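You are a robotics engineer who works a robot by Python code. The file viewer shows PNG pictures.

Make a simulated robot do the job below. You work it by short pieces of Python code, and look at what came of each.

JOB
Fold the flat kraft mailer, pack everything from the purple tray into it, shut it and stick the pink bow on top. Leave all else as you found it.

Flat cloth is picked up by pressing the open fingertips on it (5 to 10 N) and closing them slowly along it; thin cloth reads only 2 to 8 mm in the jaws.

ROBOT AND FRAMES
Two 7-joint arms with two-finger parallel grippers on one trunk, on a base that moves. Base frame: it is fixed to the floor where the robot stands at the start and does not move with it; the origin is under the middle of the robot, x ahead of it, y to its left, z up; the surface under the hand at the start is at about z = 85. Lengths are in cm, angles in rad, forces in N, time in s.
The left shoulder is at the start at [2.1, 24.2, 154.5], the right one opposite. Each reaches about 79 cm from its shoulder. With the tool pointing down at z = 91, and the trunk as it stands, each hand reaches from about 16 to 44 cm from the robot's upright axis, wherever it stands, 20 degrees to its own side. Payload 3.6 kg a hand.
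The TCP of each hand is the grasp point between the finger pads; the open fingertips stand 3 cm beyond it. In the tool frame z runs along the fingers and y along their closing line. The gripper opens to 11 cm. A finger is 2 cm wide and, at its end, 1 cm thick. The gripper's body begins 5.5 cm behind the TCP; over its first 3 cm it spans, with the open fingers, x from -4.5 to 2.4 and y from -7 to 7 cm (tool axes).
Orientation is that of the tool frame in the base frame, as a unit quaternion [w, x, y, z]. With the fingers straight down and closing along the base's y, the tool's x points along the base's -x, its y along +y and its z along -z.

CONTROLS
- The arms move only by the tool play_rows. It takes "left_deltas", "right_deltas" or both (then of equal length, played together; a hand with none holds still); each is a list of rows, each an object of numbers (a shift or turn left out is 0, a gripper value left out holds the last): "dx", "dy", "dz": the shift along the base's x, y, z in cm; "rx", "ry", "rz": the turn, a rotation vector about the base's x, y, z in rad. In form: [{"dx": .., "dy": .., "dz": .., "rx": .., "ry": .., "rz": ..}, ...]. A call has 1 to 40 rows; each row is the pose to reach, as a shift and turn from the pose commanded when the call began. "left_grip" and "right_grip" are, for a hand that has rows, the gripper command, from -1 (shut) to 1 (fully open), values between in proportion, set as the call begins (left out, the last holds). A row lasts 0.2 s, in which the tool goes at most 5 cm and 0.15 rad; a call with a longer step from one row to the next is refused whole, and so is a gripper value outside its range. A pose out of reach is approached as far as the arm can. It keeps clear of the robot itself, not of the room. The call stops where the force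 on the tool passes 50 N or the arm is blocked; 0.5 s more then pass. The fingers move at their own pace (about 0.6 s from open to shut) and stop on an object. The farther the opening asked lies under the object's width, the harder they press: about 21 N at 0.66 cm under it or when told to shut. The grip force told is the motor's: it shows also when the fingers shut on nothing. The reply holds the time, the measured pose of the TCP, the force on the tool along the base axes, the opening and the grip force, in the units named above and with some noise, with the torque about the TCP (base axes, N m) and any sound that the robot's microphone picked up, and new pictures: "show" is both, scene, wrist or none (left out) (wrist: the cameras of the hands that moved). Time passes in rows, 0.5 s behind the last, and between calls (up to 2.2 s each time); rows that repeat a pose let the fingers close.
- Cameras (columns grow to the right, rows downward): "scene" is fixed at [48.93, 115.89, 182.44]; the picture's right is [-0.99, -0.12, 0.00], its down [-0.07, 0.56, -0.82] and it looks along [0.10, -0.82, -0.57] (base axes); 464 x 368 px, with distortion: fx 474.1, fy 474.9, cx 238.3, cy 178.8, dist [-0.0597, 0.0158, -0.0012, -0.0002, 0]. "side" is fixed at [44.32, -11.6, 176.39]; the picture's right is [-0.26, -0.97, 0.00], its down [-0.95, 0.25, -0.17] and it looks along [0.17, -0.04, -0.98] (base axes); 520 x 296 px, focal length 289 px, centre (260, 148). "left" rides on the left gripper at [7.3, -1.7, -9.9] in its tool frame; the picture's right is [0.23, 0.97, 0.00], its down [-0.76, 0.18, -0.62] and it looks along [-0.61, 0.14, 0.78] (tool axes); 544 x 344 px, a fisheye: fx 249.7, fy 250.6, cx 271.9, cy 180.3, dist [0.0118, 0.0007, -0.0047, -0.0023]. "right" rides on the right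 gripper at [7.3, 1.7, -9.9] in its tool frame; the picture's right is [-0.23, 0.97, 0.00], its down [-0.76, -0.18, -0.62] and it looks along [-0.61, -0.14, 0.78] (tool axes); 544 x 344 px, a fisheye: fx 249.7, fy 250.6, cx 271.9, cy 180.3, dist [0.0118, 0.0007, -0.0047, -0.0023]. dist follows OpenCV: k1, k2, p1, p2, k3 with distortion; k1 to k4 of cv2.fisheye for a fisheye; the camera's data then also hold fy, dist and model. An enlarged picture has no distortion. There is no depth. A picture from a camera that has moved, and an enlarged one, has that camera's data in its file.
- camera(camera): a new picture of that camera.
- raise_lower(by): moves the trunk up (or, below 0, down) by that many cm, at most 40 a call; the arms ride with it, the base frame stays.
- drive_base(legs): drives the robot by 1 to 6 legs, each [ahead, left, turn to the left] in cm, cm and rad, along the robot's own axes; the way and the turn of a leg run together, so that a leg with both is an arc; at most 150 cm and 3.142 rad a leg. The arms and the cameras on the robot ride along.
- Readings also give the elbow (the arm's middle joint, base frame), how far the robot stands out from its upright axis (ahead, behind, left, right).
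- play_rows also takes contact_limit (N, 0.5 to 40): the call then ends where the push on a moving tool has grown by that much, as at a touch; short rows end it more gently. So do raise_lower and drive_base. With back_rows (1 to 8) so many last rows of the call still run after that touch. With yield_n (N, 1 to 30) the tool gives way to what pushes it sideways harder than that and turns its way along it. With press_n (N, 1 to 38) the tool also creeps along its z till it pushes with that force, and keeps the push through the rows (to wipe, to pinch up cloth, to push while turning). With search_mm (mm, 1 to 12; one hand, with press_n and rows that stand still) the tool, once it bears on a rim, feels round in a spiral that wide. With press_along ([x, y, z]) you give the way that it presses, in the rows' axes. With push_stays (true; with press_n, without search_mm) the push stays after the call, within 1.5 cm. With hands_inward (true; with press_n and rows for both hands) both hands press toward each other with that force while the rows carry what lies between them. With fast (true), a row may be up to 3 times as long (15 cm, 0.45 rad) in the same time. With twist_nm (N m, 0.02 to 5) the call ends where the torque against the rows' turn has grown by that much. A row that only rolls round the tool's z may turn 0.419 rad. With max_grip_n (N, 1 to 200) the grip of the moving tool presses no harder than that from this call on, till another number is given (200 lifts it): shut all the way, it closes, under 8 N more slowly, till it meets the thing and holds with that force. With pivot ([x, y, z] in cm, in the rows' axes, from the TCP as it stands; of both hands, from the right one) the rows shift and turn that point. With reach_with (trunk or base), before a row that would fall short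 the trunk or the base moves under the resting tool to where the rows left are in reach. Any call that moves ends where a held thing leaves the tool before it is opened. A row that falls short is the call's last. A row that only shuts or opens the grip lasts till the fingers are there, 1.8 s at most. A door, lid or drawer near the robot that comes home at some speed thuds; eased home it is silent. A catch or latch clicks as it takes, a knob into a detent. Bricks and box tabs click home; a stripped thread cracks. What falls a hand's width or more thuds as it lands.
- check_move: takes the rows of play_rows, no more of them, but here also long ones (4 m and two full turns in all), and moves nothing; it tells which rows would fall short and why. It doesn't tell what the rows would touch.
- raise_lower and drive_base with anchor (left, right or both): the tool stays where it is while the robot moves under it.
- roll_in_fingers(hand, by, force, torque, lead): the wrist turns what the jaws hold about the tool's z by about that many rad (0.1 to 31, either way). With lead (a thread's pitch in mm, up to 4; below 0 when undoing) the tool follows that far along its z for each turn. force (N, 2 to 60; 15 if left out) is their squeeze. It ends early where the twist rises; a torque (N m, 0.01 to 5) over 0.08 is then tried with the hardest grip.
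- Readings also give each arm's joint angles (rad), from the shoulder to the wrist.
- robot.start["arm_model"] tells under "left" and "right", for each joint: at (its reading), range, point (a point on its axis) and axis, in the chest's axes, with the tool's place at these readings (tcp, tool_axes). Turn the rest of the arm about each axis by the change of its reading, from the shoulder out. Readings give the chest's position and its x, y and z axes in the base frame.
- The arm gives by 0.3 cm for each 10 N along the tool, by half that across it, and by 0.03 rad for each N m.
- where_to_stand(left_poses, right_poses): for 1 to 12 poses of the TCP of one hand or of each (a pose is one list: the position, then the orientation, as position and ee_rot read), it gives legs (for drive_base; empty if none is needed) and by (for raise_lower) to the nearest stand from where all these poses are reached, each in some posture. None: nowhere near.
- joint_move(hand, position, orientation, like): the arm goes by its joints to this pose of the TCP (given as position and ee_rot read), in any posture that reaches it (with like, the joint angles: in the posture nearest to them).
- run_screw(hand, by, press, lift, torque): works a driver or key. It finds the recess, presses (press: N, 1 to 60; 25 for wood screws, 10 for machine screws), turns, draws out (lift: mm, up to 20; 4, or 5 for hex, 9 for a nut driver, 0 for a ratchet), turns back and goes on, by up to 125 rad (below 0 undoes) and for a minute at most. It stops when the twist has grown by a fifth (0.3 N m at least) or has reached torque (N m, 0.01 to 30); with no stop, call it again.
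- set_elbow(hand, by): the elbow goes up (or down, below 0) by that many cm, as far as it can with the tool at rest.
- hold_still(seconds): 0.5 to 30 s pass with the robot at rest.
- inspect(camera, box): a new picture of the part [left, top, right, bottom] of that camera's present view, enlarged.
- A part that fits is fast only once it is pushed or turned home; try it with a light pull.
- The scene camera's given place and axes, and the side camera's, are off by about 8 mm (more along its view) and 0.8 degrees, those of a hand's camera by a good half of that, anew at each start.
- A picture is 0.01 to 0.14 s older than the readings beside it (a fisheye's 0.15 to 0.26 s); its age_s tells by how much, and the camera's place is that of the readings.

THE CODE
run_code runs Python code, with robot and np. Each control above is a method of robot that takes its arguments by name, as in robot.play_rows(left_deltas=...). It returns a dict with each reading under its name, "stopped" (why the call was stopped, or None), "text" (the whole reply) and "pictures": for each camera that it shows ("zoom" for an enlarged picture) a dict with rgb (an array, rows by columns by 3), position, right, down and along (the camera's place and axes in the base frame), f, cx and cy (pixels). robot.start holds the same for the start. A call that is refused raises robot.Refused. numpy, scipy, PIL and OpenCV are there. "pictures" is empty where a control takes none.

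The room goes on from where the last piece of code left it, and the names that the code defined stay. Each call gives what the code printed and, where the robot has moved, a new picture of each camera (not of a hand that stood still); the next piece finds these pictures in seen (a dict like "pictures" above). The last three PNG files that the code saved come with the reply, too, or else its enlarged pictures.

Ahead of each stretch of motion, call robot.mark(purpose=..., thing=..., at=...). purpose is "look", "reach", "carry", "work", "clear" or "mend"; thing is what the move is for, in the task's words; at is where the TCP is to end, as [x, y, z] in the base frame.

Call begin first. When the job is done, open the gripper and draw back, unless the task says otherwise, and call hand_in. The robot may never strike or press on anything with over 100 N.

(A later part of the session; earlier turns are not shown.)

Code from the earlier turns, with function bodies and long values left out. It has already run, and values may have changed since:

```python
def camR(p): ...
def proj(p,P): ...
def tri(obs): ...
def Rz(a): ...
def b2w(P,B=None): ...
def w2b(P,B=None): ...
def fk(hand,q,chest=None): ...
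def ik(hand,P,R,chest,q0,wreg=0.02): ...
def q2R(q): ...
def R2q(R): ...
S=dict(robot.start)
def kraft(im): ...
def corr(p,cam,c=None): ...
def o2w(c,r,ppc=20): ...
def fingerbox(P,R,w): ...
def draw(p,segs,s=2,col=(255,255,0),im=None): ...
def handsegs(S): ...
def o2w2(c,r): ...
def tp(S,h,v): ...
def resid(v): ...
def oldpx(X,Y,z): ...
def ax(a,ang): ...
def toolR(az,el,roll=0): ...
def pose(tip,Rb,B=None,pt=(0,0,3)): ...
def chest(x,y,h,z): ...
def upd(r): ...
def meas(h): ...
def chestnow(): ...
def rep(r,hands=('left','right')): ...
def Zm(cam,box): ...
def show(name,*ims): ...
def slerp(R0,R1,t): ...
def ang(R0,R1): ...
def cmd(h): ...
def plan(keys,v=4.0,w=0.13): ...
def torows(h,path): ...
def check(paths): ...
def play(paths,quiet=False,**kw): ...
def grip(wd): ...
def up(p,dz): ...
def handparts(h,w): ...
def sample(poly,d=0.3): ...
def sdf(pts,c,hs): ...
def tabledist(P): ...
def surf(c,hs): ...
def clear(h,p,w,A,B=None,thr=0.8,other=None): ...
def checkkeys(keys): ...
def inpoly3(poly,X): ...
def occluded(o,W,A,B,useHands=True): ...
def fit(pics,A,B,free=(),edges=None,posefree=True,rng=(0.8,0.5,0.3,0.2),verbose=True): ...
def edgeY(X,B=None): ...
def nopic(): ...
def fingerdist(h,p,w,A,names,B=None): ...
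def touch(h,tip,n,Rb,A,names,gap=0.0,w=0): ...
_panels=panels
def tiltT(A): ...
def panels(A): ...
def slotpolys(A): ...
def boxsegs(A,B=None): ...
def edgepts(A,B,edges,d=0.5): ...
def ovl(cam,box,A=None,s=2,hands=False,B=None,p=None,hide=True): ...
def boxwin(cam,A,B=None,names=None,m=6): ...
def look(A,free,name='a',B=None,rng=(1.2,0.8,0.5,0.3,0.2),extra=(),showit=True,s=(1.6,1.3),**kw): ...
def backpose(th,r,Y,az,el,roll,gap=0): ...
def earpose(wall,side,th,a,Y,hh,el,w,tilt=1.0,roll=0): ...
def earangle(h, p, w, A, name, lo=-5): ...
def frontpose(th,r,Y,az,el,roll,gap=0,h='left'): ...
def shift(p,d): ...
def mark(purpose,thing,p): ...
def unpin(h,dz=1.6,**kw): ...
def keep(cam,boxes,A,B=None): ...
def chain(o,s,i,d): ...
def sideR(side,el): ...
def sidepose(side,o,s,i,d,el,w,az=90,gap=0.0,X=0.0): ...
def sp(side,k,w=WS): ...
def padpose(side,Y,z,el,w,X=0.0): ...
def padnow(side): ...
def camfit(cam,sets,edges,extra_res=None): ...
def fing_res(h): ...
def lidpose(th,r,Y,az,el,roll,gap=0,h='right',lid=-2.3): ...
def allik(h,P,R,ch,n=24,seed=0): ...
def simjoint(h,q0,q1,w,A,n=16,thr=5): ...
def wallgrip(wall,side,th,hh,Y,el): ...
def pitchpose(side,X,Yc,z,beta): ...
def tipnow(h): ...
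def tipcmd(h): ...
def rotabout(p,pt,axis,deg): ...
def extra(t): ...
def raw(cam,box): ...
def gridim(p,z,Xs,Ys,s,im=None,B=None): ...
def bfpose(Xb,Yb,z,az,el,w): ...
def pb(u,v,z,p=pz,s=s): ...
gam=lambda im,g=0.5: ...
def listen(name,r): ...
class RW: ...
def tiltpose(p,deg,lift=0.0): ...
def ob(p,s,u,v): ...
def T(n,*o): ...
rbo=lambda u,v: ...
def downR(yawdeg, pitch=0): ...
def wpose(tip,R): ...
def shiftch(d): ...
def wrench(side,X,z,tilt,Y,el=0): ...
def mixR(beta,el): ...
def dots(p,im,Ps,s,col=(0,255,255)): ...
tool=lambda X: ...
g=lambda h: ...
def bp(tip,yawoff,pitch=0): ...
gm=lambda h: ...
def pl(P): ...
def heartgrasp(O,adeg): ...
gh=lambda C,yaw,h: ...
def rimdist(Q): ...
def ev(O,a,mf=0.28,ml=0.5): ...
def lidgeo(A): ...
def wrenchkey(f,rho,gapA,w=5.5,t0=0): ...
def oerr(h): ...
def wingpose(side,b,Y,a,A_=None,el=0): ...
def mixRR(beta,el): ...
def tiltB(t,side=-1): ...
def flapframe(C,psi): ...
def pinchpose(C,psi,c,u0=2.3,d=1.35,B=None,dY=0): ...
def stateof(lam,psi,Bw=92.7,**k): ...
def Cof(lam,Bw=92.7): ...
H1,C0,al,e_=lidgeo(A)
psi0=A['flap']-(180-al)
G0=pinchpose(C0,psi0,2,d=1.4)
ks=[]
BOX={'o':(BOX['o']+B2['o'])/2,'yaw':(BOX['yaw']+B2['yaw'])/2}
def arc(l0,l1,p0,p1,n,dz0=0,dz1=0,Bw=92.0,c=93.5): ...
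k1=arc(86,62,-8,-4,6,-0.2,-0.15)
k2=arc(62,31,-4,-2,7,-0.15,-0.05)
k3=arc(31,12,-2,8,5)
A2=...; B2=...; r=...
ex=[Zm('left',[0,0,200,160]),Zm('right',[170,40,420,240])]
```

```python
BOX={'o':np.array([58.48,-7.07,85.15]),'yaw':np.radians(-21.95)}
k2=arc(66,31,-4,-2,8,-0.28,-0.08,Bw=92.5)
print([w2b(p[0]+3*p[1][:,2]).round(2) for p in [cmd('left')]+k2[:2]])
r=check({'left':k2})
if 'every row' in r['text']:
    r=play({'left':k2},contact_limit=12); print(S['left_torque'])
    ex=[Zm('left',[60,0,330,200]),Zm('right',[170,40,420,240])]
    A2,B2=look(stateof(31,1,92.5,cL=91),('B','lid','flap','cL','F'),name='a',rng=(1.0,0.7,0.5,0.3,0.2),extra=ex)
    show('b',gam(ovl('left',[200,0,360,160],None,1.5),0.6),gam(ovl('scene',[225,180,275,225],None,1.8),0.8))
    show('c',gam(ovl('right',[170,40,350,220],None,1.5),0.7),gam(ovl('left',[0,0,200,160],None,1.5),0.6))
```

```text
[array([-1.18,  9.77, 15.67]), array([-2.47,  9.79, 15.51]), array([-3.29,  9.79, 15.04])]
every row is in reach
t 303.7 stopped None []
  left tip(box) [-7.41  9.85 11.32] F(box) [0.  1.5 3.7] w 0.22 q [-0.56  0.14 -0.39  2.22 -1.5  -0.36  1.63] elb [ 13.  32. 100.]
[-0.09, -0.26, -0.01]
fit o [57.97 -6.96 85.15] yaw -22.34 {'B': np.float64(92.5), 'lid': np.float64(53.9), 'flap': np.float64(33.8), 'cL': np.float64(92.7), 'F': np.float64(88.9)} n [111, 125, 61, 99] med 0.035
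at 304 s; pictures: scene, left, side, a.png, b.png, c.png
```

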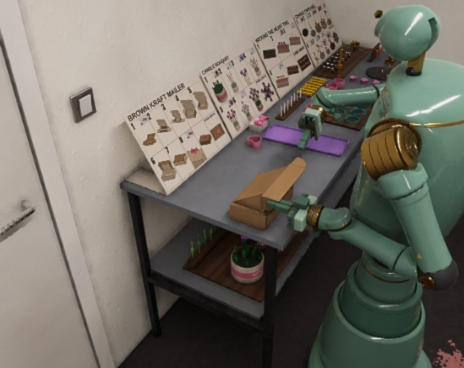

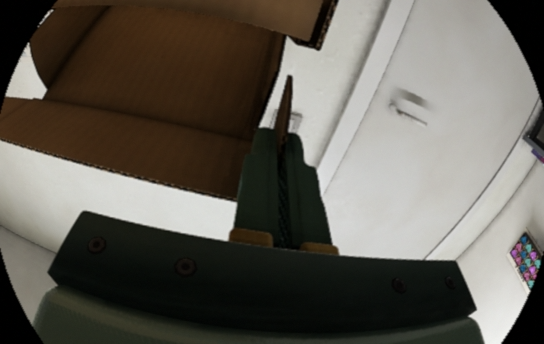

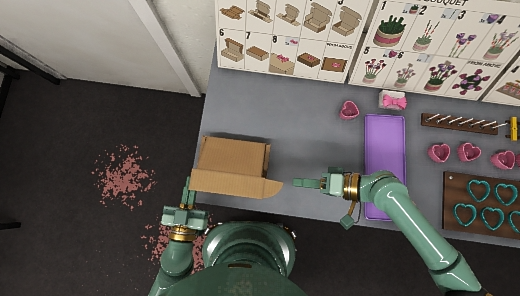

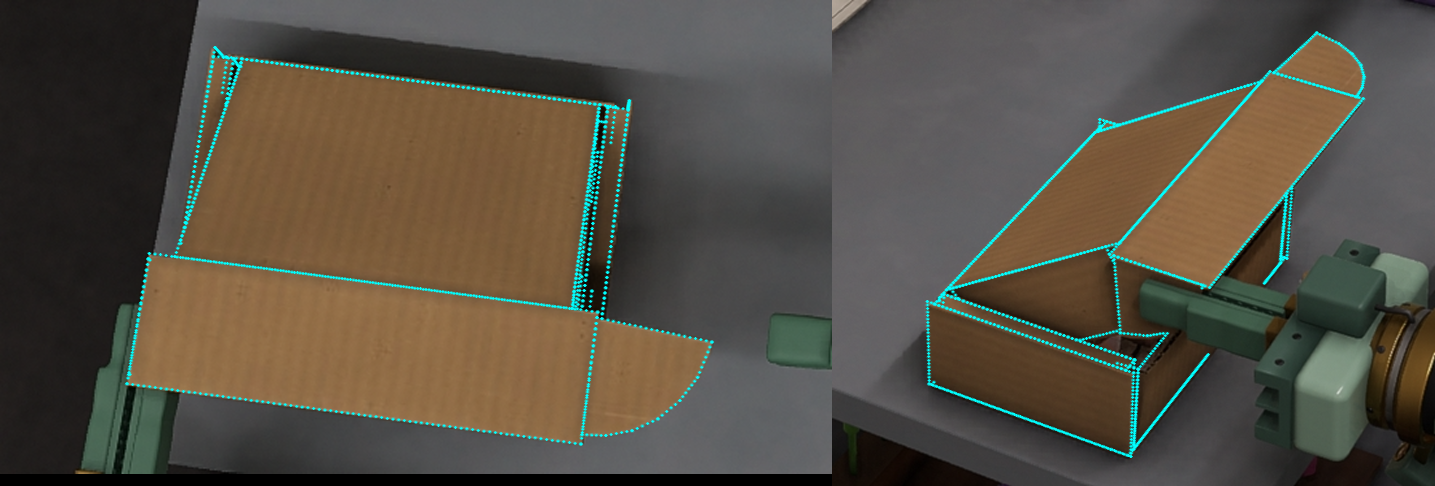

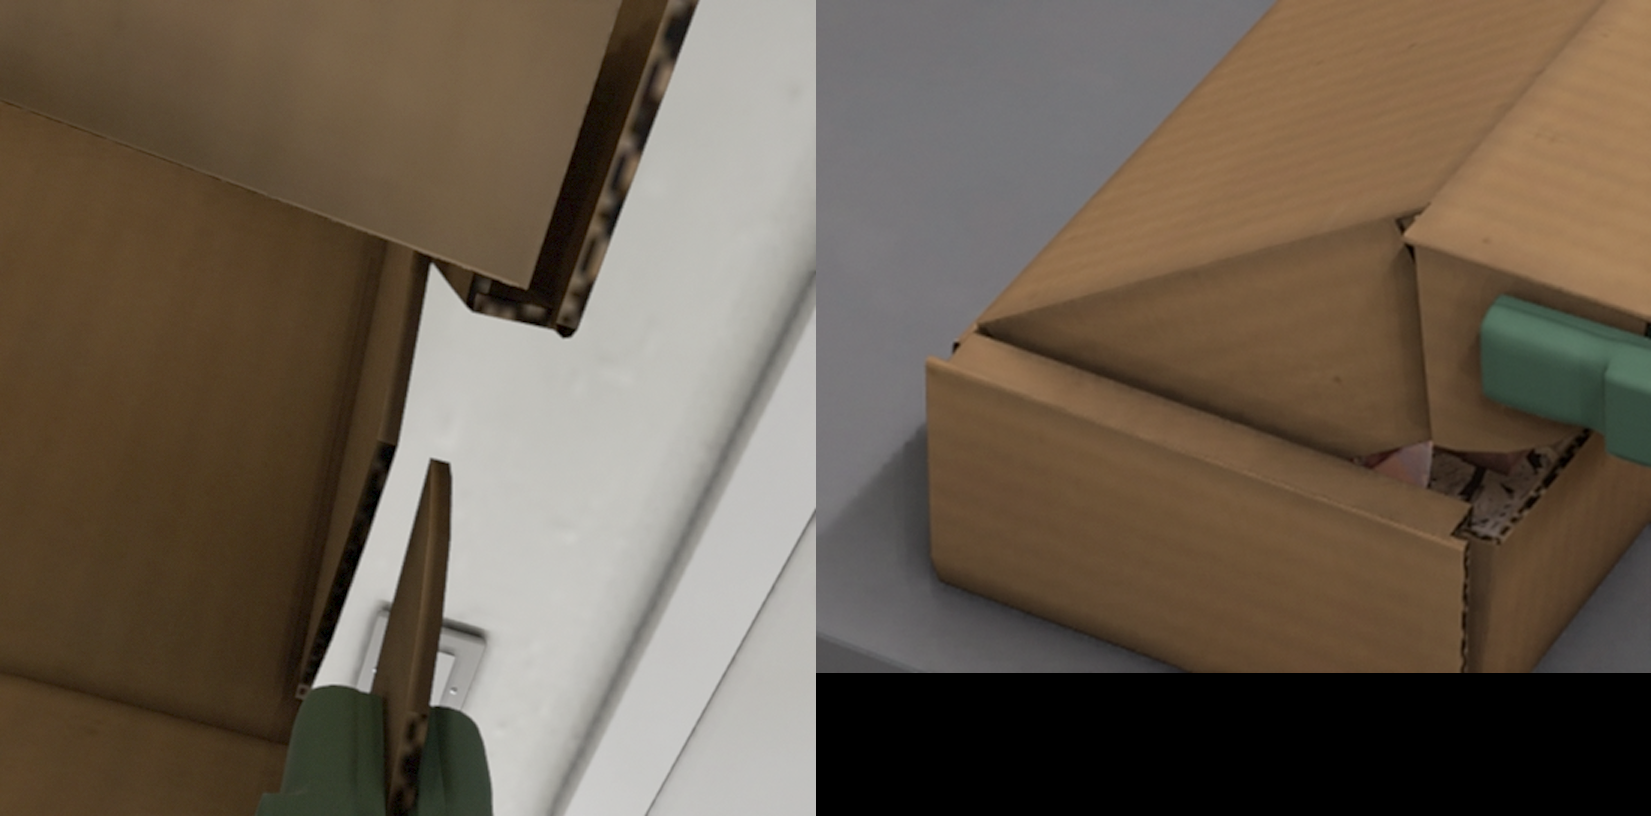

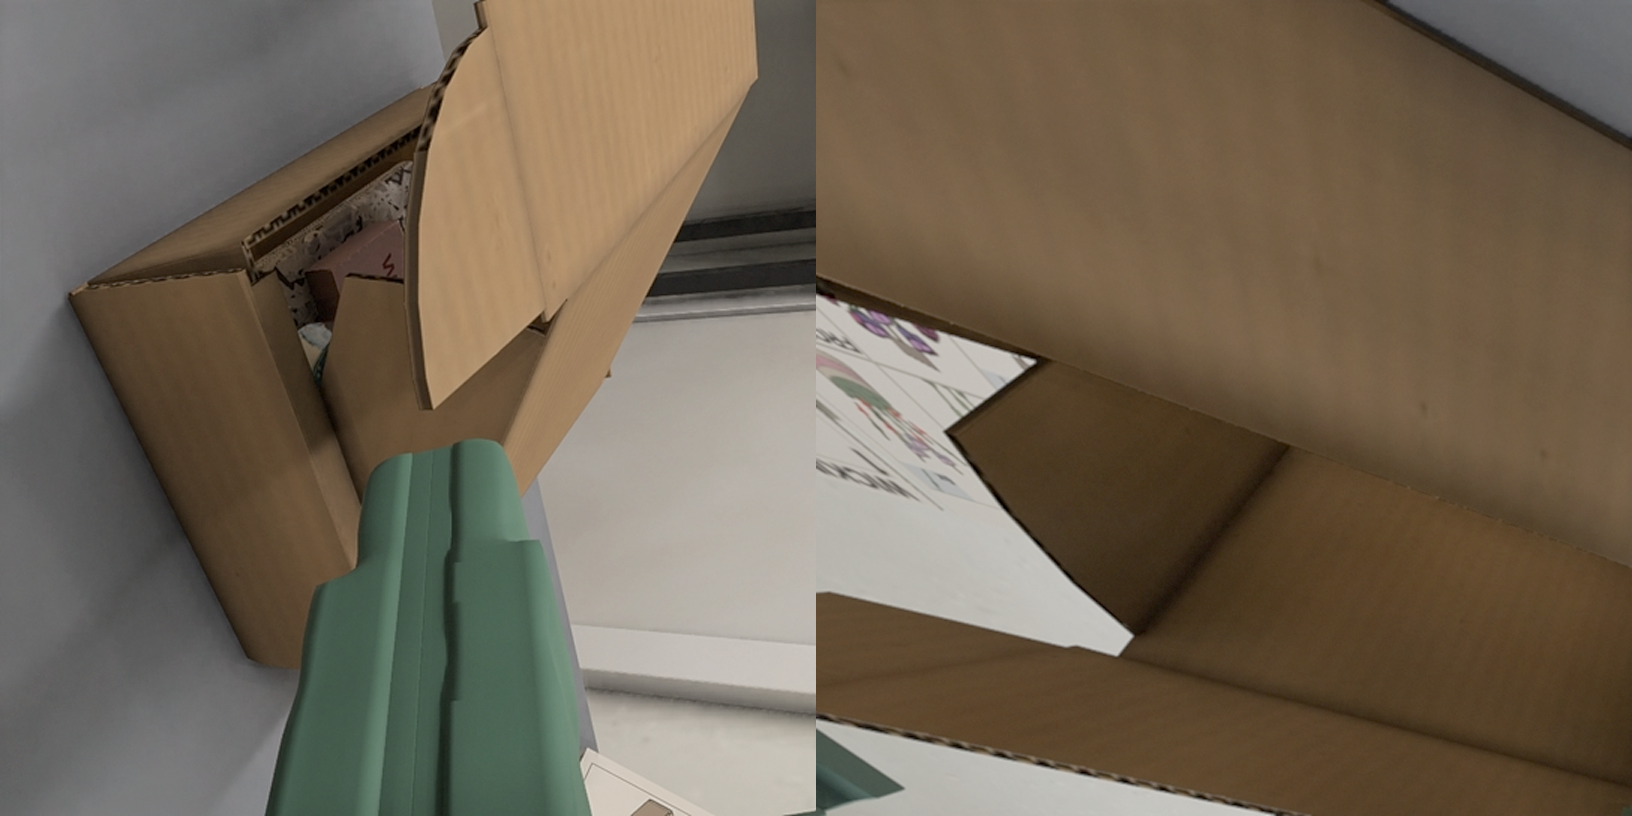

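```python
BOX=B2; A=dict(A2,F=86.5); H1,C1,al,e_=lidgeo(A); print(C1,180-al,A['flap']-(180-al))
def guide(C,dY,dz,el=25,w=2.4,u=2.3): return padpose(-1,9.88+dY,C[1]+dz,el,w,C[0]-u)
EK=[(5.9,0.9),(3.4,0.55),(3.15,-1.0),(2.42,-2.25),(1.57,-3.05),(1.05,-3.7),(0.62,-3.85)]
ks=[guide(C1,*k) for k in EK]
for k,p in zip(EK,ks):
    c=earangle('right',p,2.4,A,'cR',lo=-3) if k[0]<5 else 0
    print(k,c,clear('right',p,2.4,dict(A,cR=(c or 0)+1),thr=0.9))
pp=plan({'right':ks},v=[1.5,1.5,0.9,0.9,0.9,0.8,0.6]); r=check(pp)
full=corr(robot.camera(camera='left')['pictures']['left'],'left'); print(proj(full,b2w([(C1[0]-0.65,-9.88,C1[1]-5.05),(-6.3,-10.16,6.08)])))
```

```text
[-4.571 12.911] 33.629999999999995 0.18000000000000682
(5.9, 0.9) 0 
(3.4, 0.55) 24.0 tip/cR 0.06
(3.15, -1.0) 20.0 tip/cR 0.07
(2.42, -2.25) 44.0 tip/cR 0.00
(1.57, -3.05) 64.0 tip/cR 0.00
(1.05, -3.7) 80.0 tip/cR 0.06
(0.62, -3.85) 88.0 tip/cR 0.03
every row is in reach
[[25.468 40.949]
 [15.145 21.404]]
at 304 s; pictures: scene, side
```

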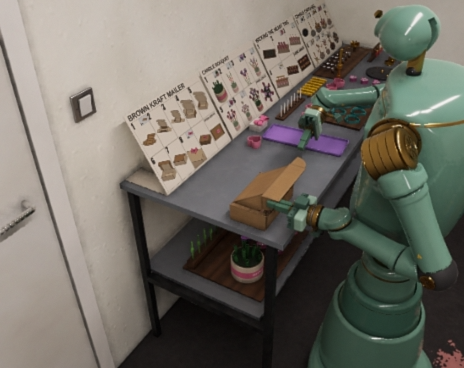

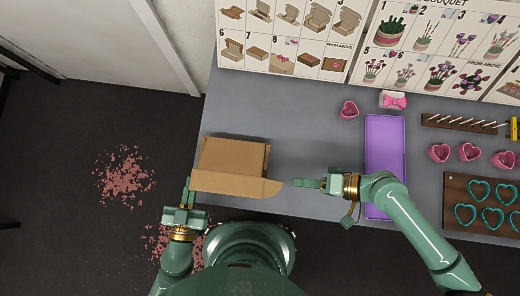

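```python
import inspect as _i
A['cR']=0.0
a=ovl('side',boxwin('side',A),A,1.6,hands=True); b=ovl('scene',boxwin('scene',A),A,1.3,hands=True)
show('a',a,b)
pr=Zm('right',[0,0,544,344]); pl=Zm('left',[0,0,544,344])
show('b',ovl(0,0,A,1.4,p=pr),ovl(0,0,A,1.4,p=pl))
print(tipnow('left'),tipnow('right'),oerr('left'),oerr('right'))
print(EK, [w2b(k[0]+3*k[1][:,2]).round(2) for k in ks])
```

```text
[-6.963  9.893 11.318] [ -4.924 -17.26   14.46 ] (array([-0.18,  0.05,  0.28]), array([-0.2, -0.2,  0.1])) (array([ 0.04,  0.06, -0.03]), array([-0.3,  0.2, -0.3]))
[(5.9, 0.9), (3.4, 0.55), (3.15, -1.0), (2.42, -2.25), (1.57, -3.05), (1.05, -3.7), (0.62, -3.85)] [array([ -6.87, -16.29,  12.72]), array([ -6.87, -13.79,  12.37]), array([ -6.87, -13.54,  10.82]), array([ -6.87, -12.81,   9.57]), array([ -6.87, -11.96,   8.77]), array([ -6.87, -11.44,   8.12]), array([ -6.87, -11.01,   7.97])]
at 304 s; pictures: a.png, b.png
```

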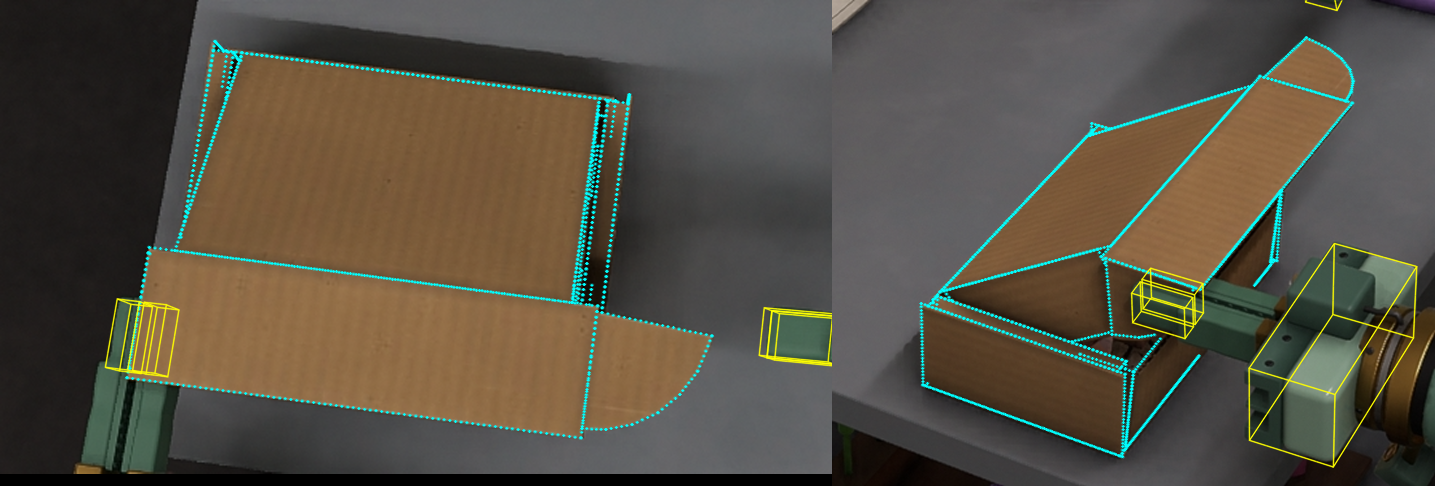

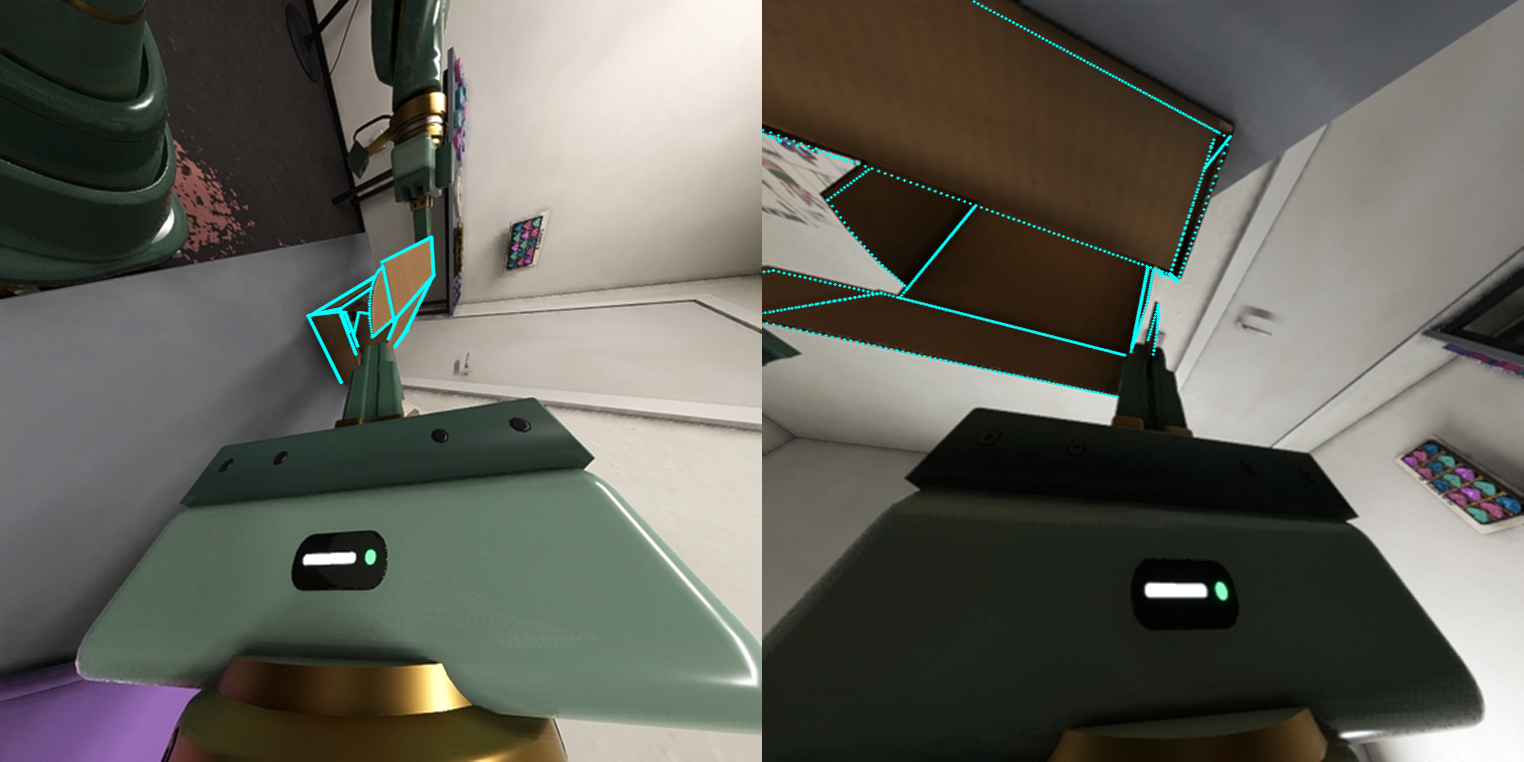

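```python
ks=[guide(C1,*k) for k in EK]
pp=plan({'right':ks},v=[1.5,1.5,0.9,0.9,0.9,0.8,0.6])
for p in pp['right']:
    al=earangle('right',p,2.4,A,'cR')
    print(w2b(p[0]+3*p[1][:,2]).round(2),al,clear('right',p,2.4,dict(A,cR=(al or 0)),thr=0.5))
check(pp);
```

```text
[ -5.92 -16.8   13.61] None 
[ -6.87 -16.29  12.72] None 
[ -6.87 -15.04  12.55] None 
[ -6.87 -13.79  12.37] 24.0 tip/cR -0.00
[ -6.87 -13.66  11.6 ] 30.0 tip/cR -0.04
[ -6.87 -13.54  10.82] 20.0 tip/cR 0.02
[ -6.87 -13.17  10.2 ] 32.0 tip/cR -0.04
[ -6.87 -12.81   9.57] 44.0 tip/cR -0.04
[ -6.87 -12.38   9.17] 54.0 tip/cR -0.06
[ -6.87 -11.96   8.77] 64.0 tip/cR -0.06
[ -6.87 -11.7    8.45] 72.0 tip/cR -0.04
[ -6.87 -11.44   8.12] 80.0 tip/cR 0.01
[ -6.87 -11.01   7.97] 88.0 tip/cR -0.01
every row is in reach
at 304 s; pictures: scene, side
```

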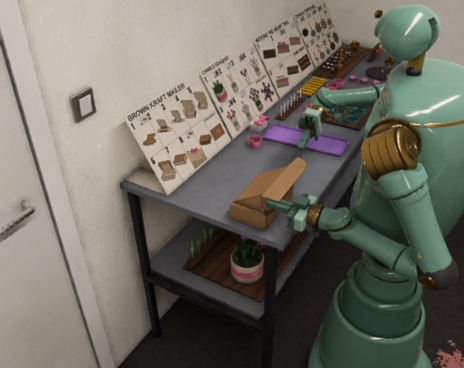

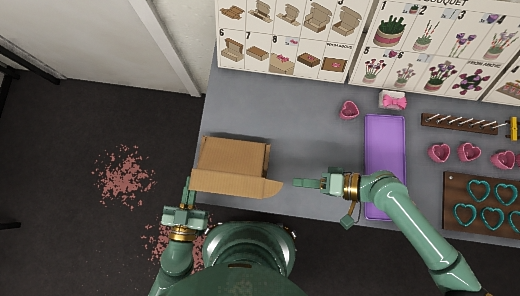

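```python
mark('work','right ear of the mailer flap',ks[-1])
r=play(pp,right_grip=grip(2.4))
A['cR']=88
A,BOX=look(A,['x','y','yaw','B','lid','flap','cR'],'a') if False else (A,BOX)
a=ovl('side',boxwin('side',A),A,1.6,hands=True); b=ovl('scene',boxwin('scene',A),A,1.3,hands=True)
show('a',a,b)
pr=Zm('right',[200,80,360,200]); pl=Zm('left',[0,0,360,200])
show('b',ovl(0,0,A,1.4,p=pr),gam(ovl(0,0,A,1.4,p=pl),0.7))
print(tipnow('left'),tipnow('right'),oerr('left'),oerr('right'))
```

```text
t 306.7 stopped None []
  right tip(box) [ -6.78 -10.99   7.99] F(box) [-0.3 -0.5  1.1] w 2.42 q [ 0.26  0.8  -0.68  2.02  1.9  -0.95  0.74] elb [ 13. -45. 104.]
[-7.006  9.909 11.156] [ -6.777 -10.989   7.986] (array([-0.22,  0.07,  0.13]), array([-0.3, -0. , -0.1])) (array([0.09, 0.02, 0.02]), array([-0.1,  0.2, -0.2]))
at 307 s; pictures: scene, right, side, a.png, b.png
```

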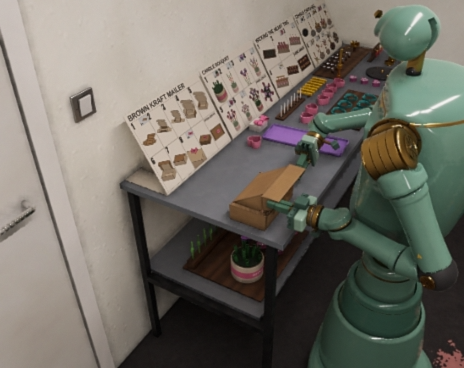

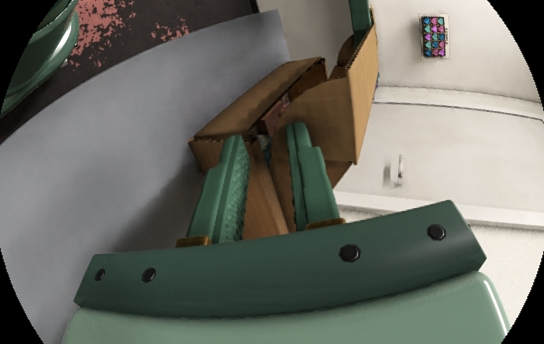

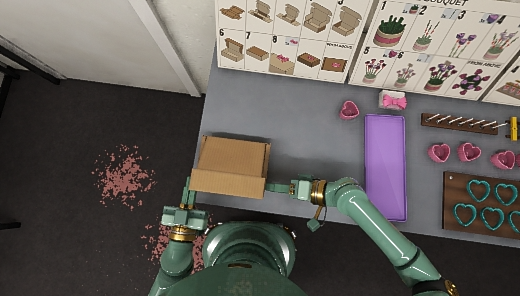

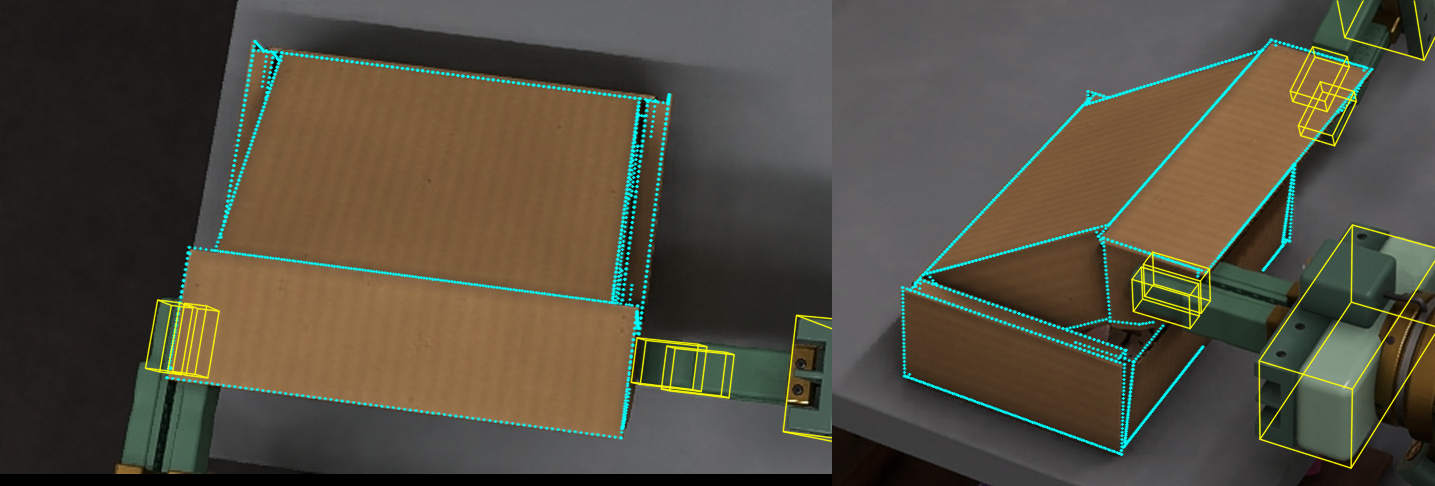

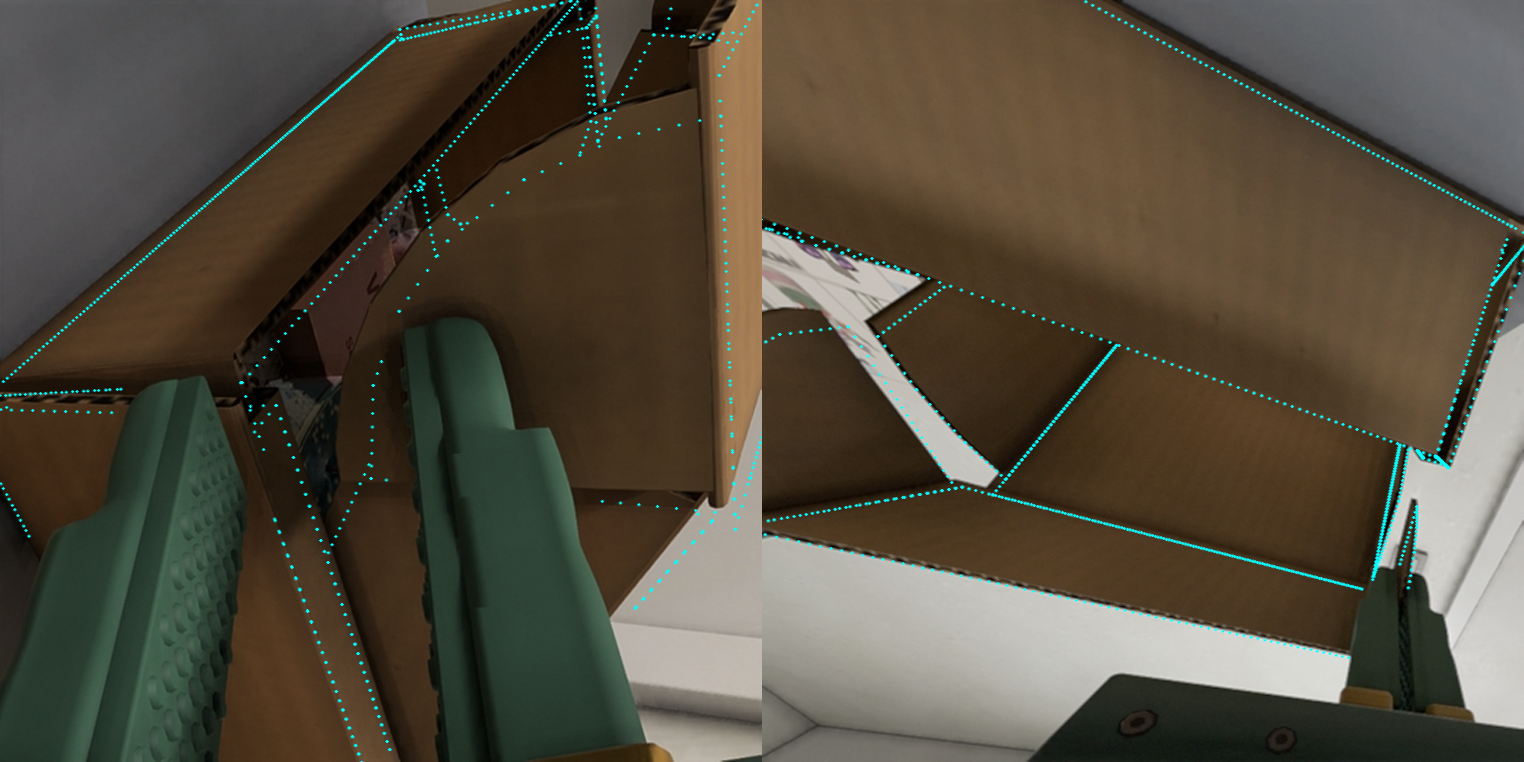

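```python
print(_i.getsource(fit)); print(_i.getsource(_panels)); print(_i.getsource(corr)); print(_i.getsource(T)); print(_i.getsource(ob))
pr=Zm('right',[200,80,380,200]); pl=Zm('left',[0,0,360,200])
A2,B2=look(A,['B','lid','flap','cR','cL'],'a',extra=[pr,pl],showit=False)
print(A2,B2)
show('b',ovl(0,0,A2,1.4,p=pr,B=B2),gam(ovl(0,0,A2,1.4,p=pl,B=B2),0.7))
```

```text
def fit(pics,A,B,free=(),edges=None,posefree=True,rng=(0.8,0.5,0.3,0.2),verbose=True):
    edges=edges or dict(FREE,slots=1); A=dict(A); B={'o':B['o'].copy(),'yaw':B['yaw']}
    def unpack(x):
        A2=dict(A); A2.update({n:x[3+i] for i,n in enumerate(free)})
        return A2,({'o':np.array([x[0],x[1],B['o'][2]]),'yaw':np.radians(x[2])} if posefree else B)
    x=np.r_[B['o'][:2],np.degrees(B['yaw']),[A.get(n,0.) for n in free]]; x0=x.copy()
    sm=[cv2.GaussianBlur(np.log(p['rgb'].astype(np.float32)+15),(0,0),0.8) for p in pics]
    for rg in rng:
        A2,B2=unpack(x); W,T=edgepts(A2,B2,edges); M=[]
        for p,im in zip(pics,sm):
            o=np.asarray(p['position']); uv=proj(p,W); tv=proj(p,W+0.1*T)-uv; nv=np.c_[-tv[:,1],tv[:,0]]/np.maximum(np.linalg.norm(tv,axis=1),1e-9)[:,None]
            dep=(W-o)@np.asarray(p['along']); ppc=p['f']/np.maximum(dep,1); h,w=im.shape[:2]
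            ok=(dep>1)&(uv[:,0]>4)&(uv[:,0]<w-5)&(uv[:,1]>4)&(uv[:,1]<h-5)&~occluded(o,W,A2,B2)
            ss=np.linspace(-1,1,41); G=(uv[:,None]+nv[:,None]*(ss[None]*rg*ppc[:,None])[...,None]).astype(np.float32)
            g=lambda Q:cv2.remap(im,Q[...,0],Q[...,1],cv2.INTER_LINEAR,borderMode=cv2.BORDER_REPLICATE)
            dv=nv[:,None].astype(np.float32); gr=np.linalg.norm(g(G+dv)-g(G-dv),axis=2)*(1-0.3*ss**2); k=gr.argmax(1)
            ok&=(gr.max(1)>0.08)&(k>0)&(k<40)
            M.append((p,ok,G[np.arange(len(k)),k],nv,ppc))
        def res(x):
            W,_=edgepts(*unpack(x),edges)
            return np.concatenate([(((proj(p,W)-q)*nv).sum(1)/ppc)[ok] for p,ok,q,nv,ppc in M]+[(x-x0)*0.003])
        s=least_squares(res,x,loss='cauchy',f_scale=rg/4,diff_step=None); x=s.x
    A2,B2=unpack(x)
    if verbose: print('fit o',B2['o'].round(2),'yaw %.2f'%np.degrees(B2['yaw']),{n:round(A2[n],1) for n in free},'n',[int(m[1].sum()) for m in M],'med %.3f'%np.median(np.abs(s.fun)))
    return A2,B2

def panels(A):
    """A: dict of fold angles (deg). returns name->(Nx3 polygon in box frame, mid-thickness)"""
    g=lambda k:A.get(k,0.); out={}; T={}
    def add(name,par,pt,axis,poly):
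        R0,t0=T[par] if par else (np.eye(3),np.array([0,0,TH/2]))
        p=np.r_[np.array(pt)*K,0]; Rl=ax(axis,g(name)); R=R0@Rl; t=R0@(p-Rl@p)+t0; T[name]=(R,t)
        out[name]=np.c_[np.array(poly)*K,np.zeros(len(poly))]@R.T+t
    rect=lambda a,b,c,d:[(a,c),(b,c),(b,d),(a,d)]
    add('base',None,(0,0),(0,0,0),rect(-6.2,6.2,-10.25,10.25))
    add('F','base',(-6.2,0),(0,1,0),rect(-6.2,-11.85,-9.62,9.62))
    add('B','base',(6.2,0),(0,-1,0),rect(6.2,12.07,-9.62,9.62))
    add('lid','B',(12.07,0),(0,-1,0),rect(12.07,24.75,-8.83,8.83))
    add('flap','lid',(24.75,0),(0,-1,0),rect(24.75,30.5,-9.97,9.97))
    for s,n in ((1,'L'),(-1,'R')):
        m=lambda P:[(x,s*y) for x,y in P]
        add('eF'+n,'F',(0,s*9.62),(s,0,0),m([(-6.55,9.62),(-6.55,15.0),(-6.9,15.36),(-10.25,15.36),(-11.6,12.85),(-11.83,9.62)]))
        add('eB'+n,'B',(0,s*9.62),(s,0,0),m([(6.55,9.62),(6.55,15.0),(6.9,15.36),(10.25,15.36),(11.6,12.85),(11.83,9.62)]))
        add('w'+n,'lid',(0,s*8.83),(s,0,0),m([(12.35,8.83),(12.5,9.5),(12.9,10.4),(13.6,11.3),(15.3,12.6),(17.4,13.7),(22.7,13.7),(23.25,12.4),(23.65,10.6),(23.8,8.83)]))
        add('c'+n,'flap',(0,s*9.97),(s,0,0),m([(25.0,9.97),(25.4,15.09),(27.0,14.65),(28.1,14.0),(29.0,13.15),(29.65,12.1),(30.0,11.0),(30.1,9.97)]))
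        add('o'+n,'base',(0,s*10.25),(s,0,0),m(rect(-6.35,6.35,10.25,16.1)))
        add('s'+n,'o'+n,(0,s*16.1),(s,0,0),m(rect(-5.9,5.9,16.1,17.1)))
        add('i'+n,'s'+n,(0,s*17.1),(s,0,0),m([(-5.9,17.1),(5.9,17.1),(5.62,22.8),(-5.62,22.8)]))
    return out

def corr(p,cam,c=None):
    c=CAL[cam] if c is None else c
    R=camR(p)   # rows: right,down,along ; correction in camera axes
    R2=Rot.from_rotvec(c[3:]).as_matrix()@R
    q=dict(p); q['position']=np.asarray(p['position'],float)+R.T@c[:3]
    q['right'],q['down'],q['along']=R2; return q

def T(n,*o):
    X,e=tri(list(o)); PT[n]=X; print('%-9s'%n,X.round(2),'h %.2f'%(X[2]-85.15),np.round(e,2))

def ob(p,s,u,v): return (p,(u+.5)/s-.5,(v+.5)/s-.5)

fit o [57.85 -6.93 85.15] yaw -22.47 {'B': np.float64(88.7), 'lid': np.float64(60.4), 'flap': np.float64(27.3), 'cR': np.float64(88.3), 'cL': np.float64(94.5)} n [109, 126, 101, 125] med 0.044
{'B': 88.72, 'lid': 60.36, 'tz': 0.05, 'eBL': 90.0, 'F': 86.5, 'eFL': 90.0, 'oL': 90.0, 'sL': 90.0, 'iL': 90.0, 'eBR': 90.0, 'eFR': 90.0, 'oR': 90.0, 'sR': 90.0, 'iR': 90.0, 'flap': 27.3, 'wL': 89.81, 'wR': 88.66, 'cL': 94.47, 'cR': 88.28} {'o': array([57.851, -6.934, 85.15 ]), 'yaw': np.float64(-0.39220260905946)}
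at 307 s; pictures: b.png
```

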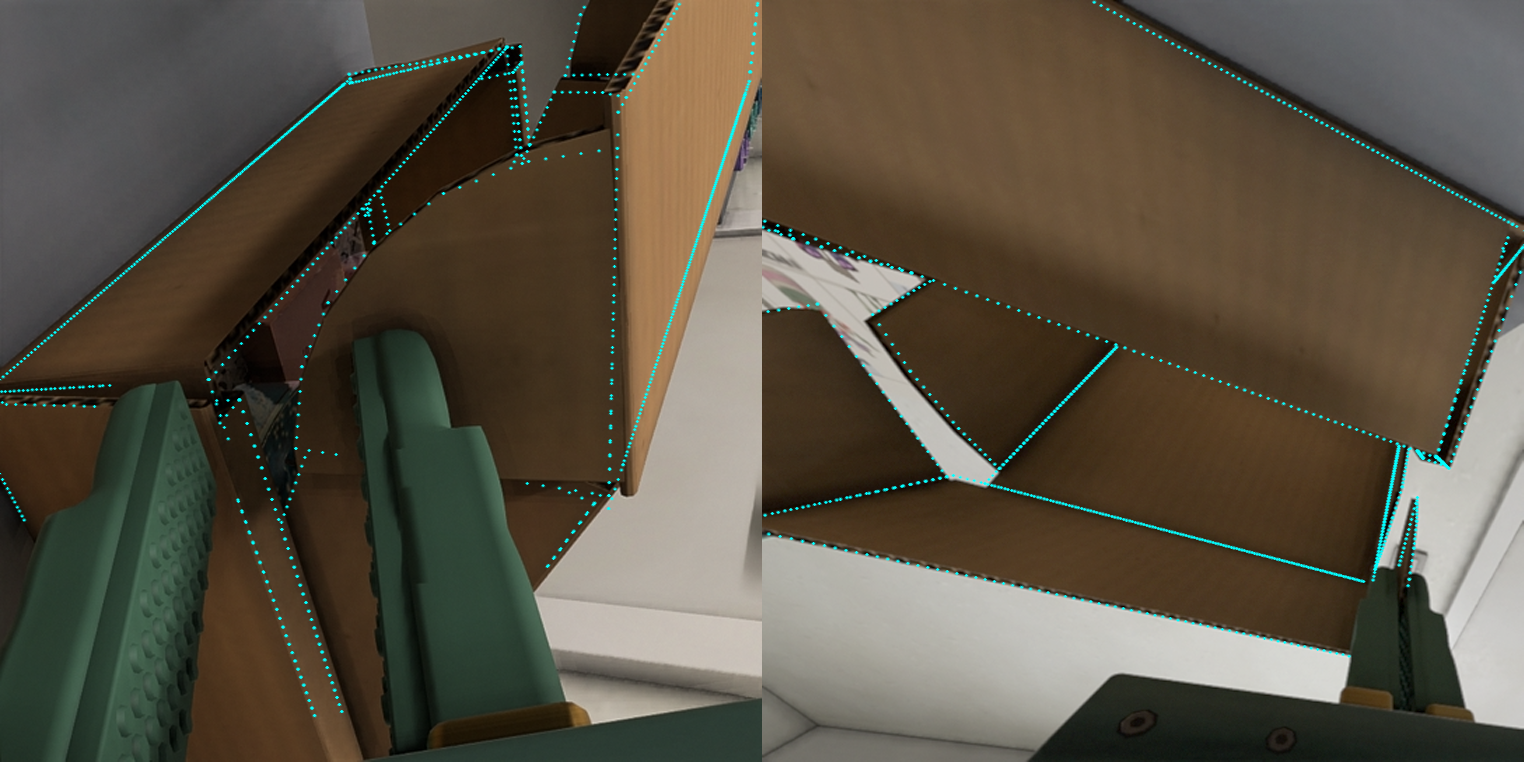

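```python
p1=Zm('right',[235,110,325,200]); p2=Zm('left',[0,10,130,130]); 
uv=proj(corr(robot.start['pictures']['side'],'side'),b2w(np.array([[-6.5,-10,9.]])))[0]; print(uv)
p3=Zm('side',[uv[0]-22,uv[1]-22,uv[0]+22,uv[1]+22])
print([p['rgb'].shape for p in (p1,p2,p3)])
show('a',gam(draw(p1,[],2),0.7),gam(draw(p2,[],2),0.5))
show('b',gam(draw(p3,[],2.5),0.7),gam(ovl(0,0,A2,2.5,p=p3,B=B2),0.7))
```

```text
[264.226 185.585]
[(544, 544, 3), (544, 544, 3), (296, 520, 3)]
at 307 s; pictures: none, as the robot has not moved
```

```python
import os; print(os.getcwd(), os.path.getmtime('a.png'))
show('c',gam(draw(p1,[],1.5),0.7),gam(draw(p2,[],1.5),0.5))
show('d',gam(draw(p3,[],1.5),0.7),gam(ovl(0,0,A2,1.5,p=p3,B=B2),0.7))
```

```text
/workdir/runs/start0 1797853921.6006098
at 307 s; pictures: c.png, d.png
```

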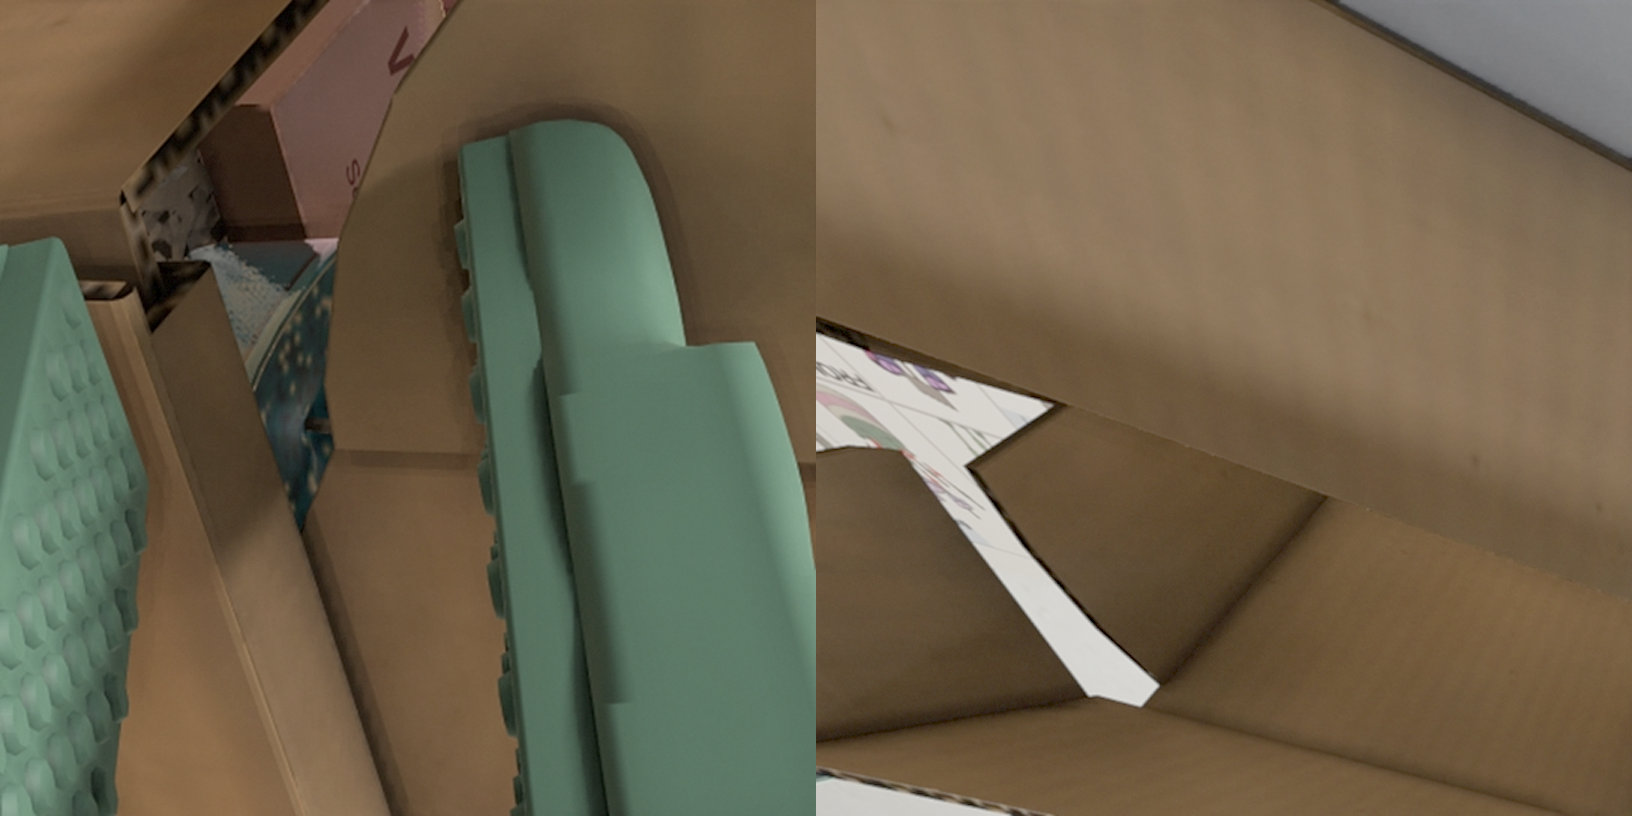

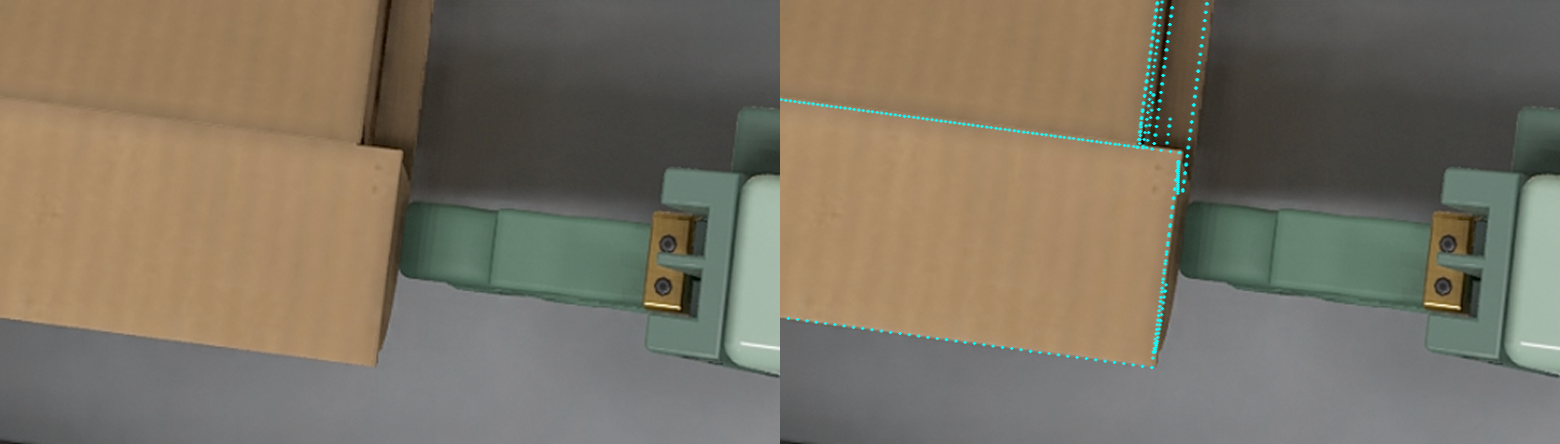

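```python
def TB(n,*o):
    X,e=tri(list(o)); print('%-10s'%n,w2b(X,B2).round(2),np.round(e,2)); return w2b(X,B2)
TB('tipR L+R',ob(p1,1.5,335,450),ob(p2,1.5,151,466))
TB('tipR L+S',ob(p3,1.5,411,175),ob(p2,1.5,151,466))
TB('tipR R+S',ob(p3,1.5,411,175),ob(p1,1.5,335,450))
def onplane(o,axis,val,B=None):
    B=B or BOX; p,u,v=o; d=np.asarray(p['along'])+(u-p['cx'])/p['f']*np.asarray(p['right'])+(v-p['cy'])/p['f']*np.asarray(p['down'])
    O=w2b(np.asarray(p['position']),B); D=d@Rz(B['yaw']); t=(val-O[axis])/D[axis]; return O+t*D
print('cams',[w2b(np.asarray(p['position']),B2).round(1) for p in (p1,p2,p3)])
print('wall outer face top (side cam) z6.0',onplane(ob(p3,1.5,419,150),2,6.0,B2).round(2),onplane(ob(p3,1.5,434,10),2,6.0,B2).round(2))
print('flap corner',onplane(ob(p3,1.5,402,151),2,12.6,B2).round(2),onplane(ob(p3,1.5,377,366),2,12.9,B2).round(2))
print('ear tip side',onplane(ob(p3,1.5,411,175),2,7.6,B2).round(2))
print('wall front top corner (right cam) Y-10.29',onplane(ob(p1,1.5,122,300),1,-10.29,B2).round(2),' inner',onplane(ob(p1,1.5,135,285),1,-10.03,B2).round(2))
print('strip end outer',onplane(ob(p1,1.5,152,333),1,-10.1,B2).round(2),'inner',onplane(ob(p1,1.5,210,263),1,-9.15,B2).round(2))
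print('front corner',onplane(ob(p1,1.5,122,195),1,-9.66,B2).round(2))
print('ear tip right cam',onplane(ob(p1,1.5,335,450),1,-10.15,B2).round(2))
print(lidgeo(A2)[1], panels(A2)['cR'][:3].round(2), panels(A2)['cL'][:3].round(2))
```

```text
tipR L+R   [-4.8  -9.85  7.43] [0.2 0.2]
tipR L+S   [ -4.61 -10.22   7.65] [0.17 0.17]
tipR R+S   [ -4.87 -10.23   7.4 ] [0.18 0.18]
cams [array([-13.8, -21.4,  15.1]), array([-18.8,   7.5,   5. ]), array([-10.3,  -9.3,  90.5])]
wall outer face top (side cam) z6.0 [ -3.88 -10.49   6.  ] [  0.2 -10.4   6. ]
flap corner [-4.47 -9.95 12.6 ] [-10.15 -10.02  12.9 ]
ear tip side [ -4.74 -10.33   7.6 ]
wall front top corner (right cam) Y-10.29 [ -6.39 -10.29   6.09]  inner [ -6.36 -10.03   6.04]
strip end outer [ -5.98 -10.1    6.1 ] inner [-6.   -9.15  6.11]
front corner [-6.89 -9.66  5.91]
ear tip right cam [ -5.03 -10.15   7.41]
[-4.509 12.413] [[ -4.75  -9.88  12.46]
 [ -5.47 -10.03   7.42]
 [ -7.02 -10.02   7.96]] [[-4.75  9.88 12.46]
 [-5.47  9.48  7.43]
 [-7.02  9.52  7.97]]
at 307 s; pictures: none, as the robot has not moved
```

```python
p4=Zm('left',[255,60,345,150])
show('c',gam(draw(p4,[],1.7),0.55),gam(ovl(0,0,dict(A,F=84),1.7,p=p4,B=B2),0.55))
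```

```text
at 307 s; pictures: c.png
```

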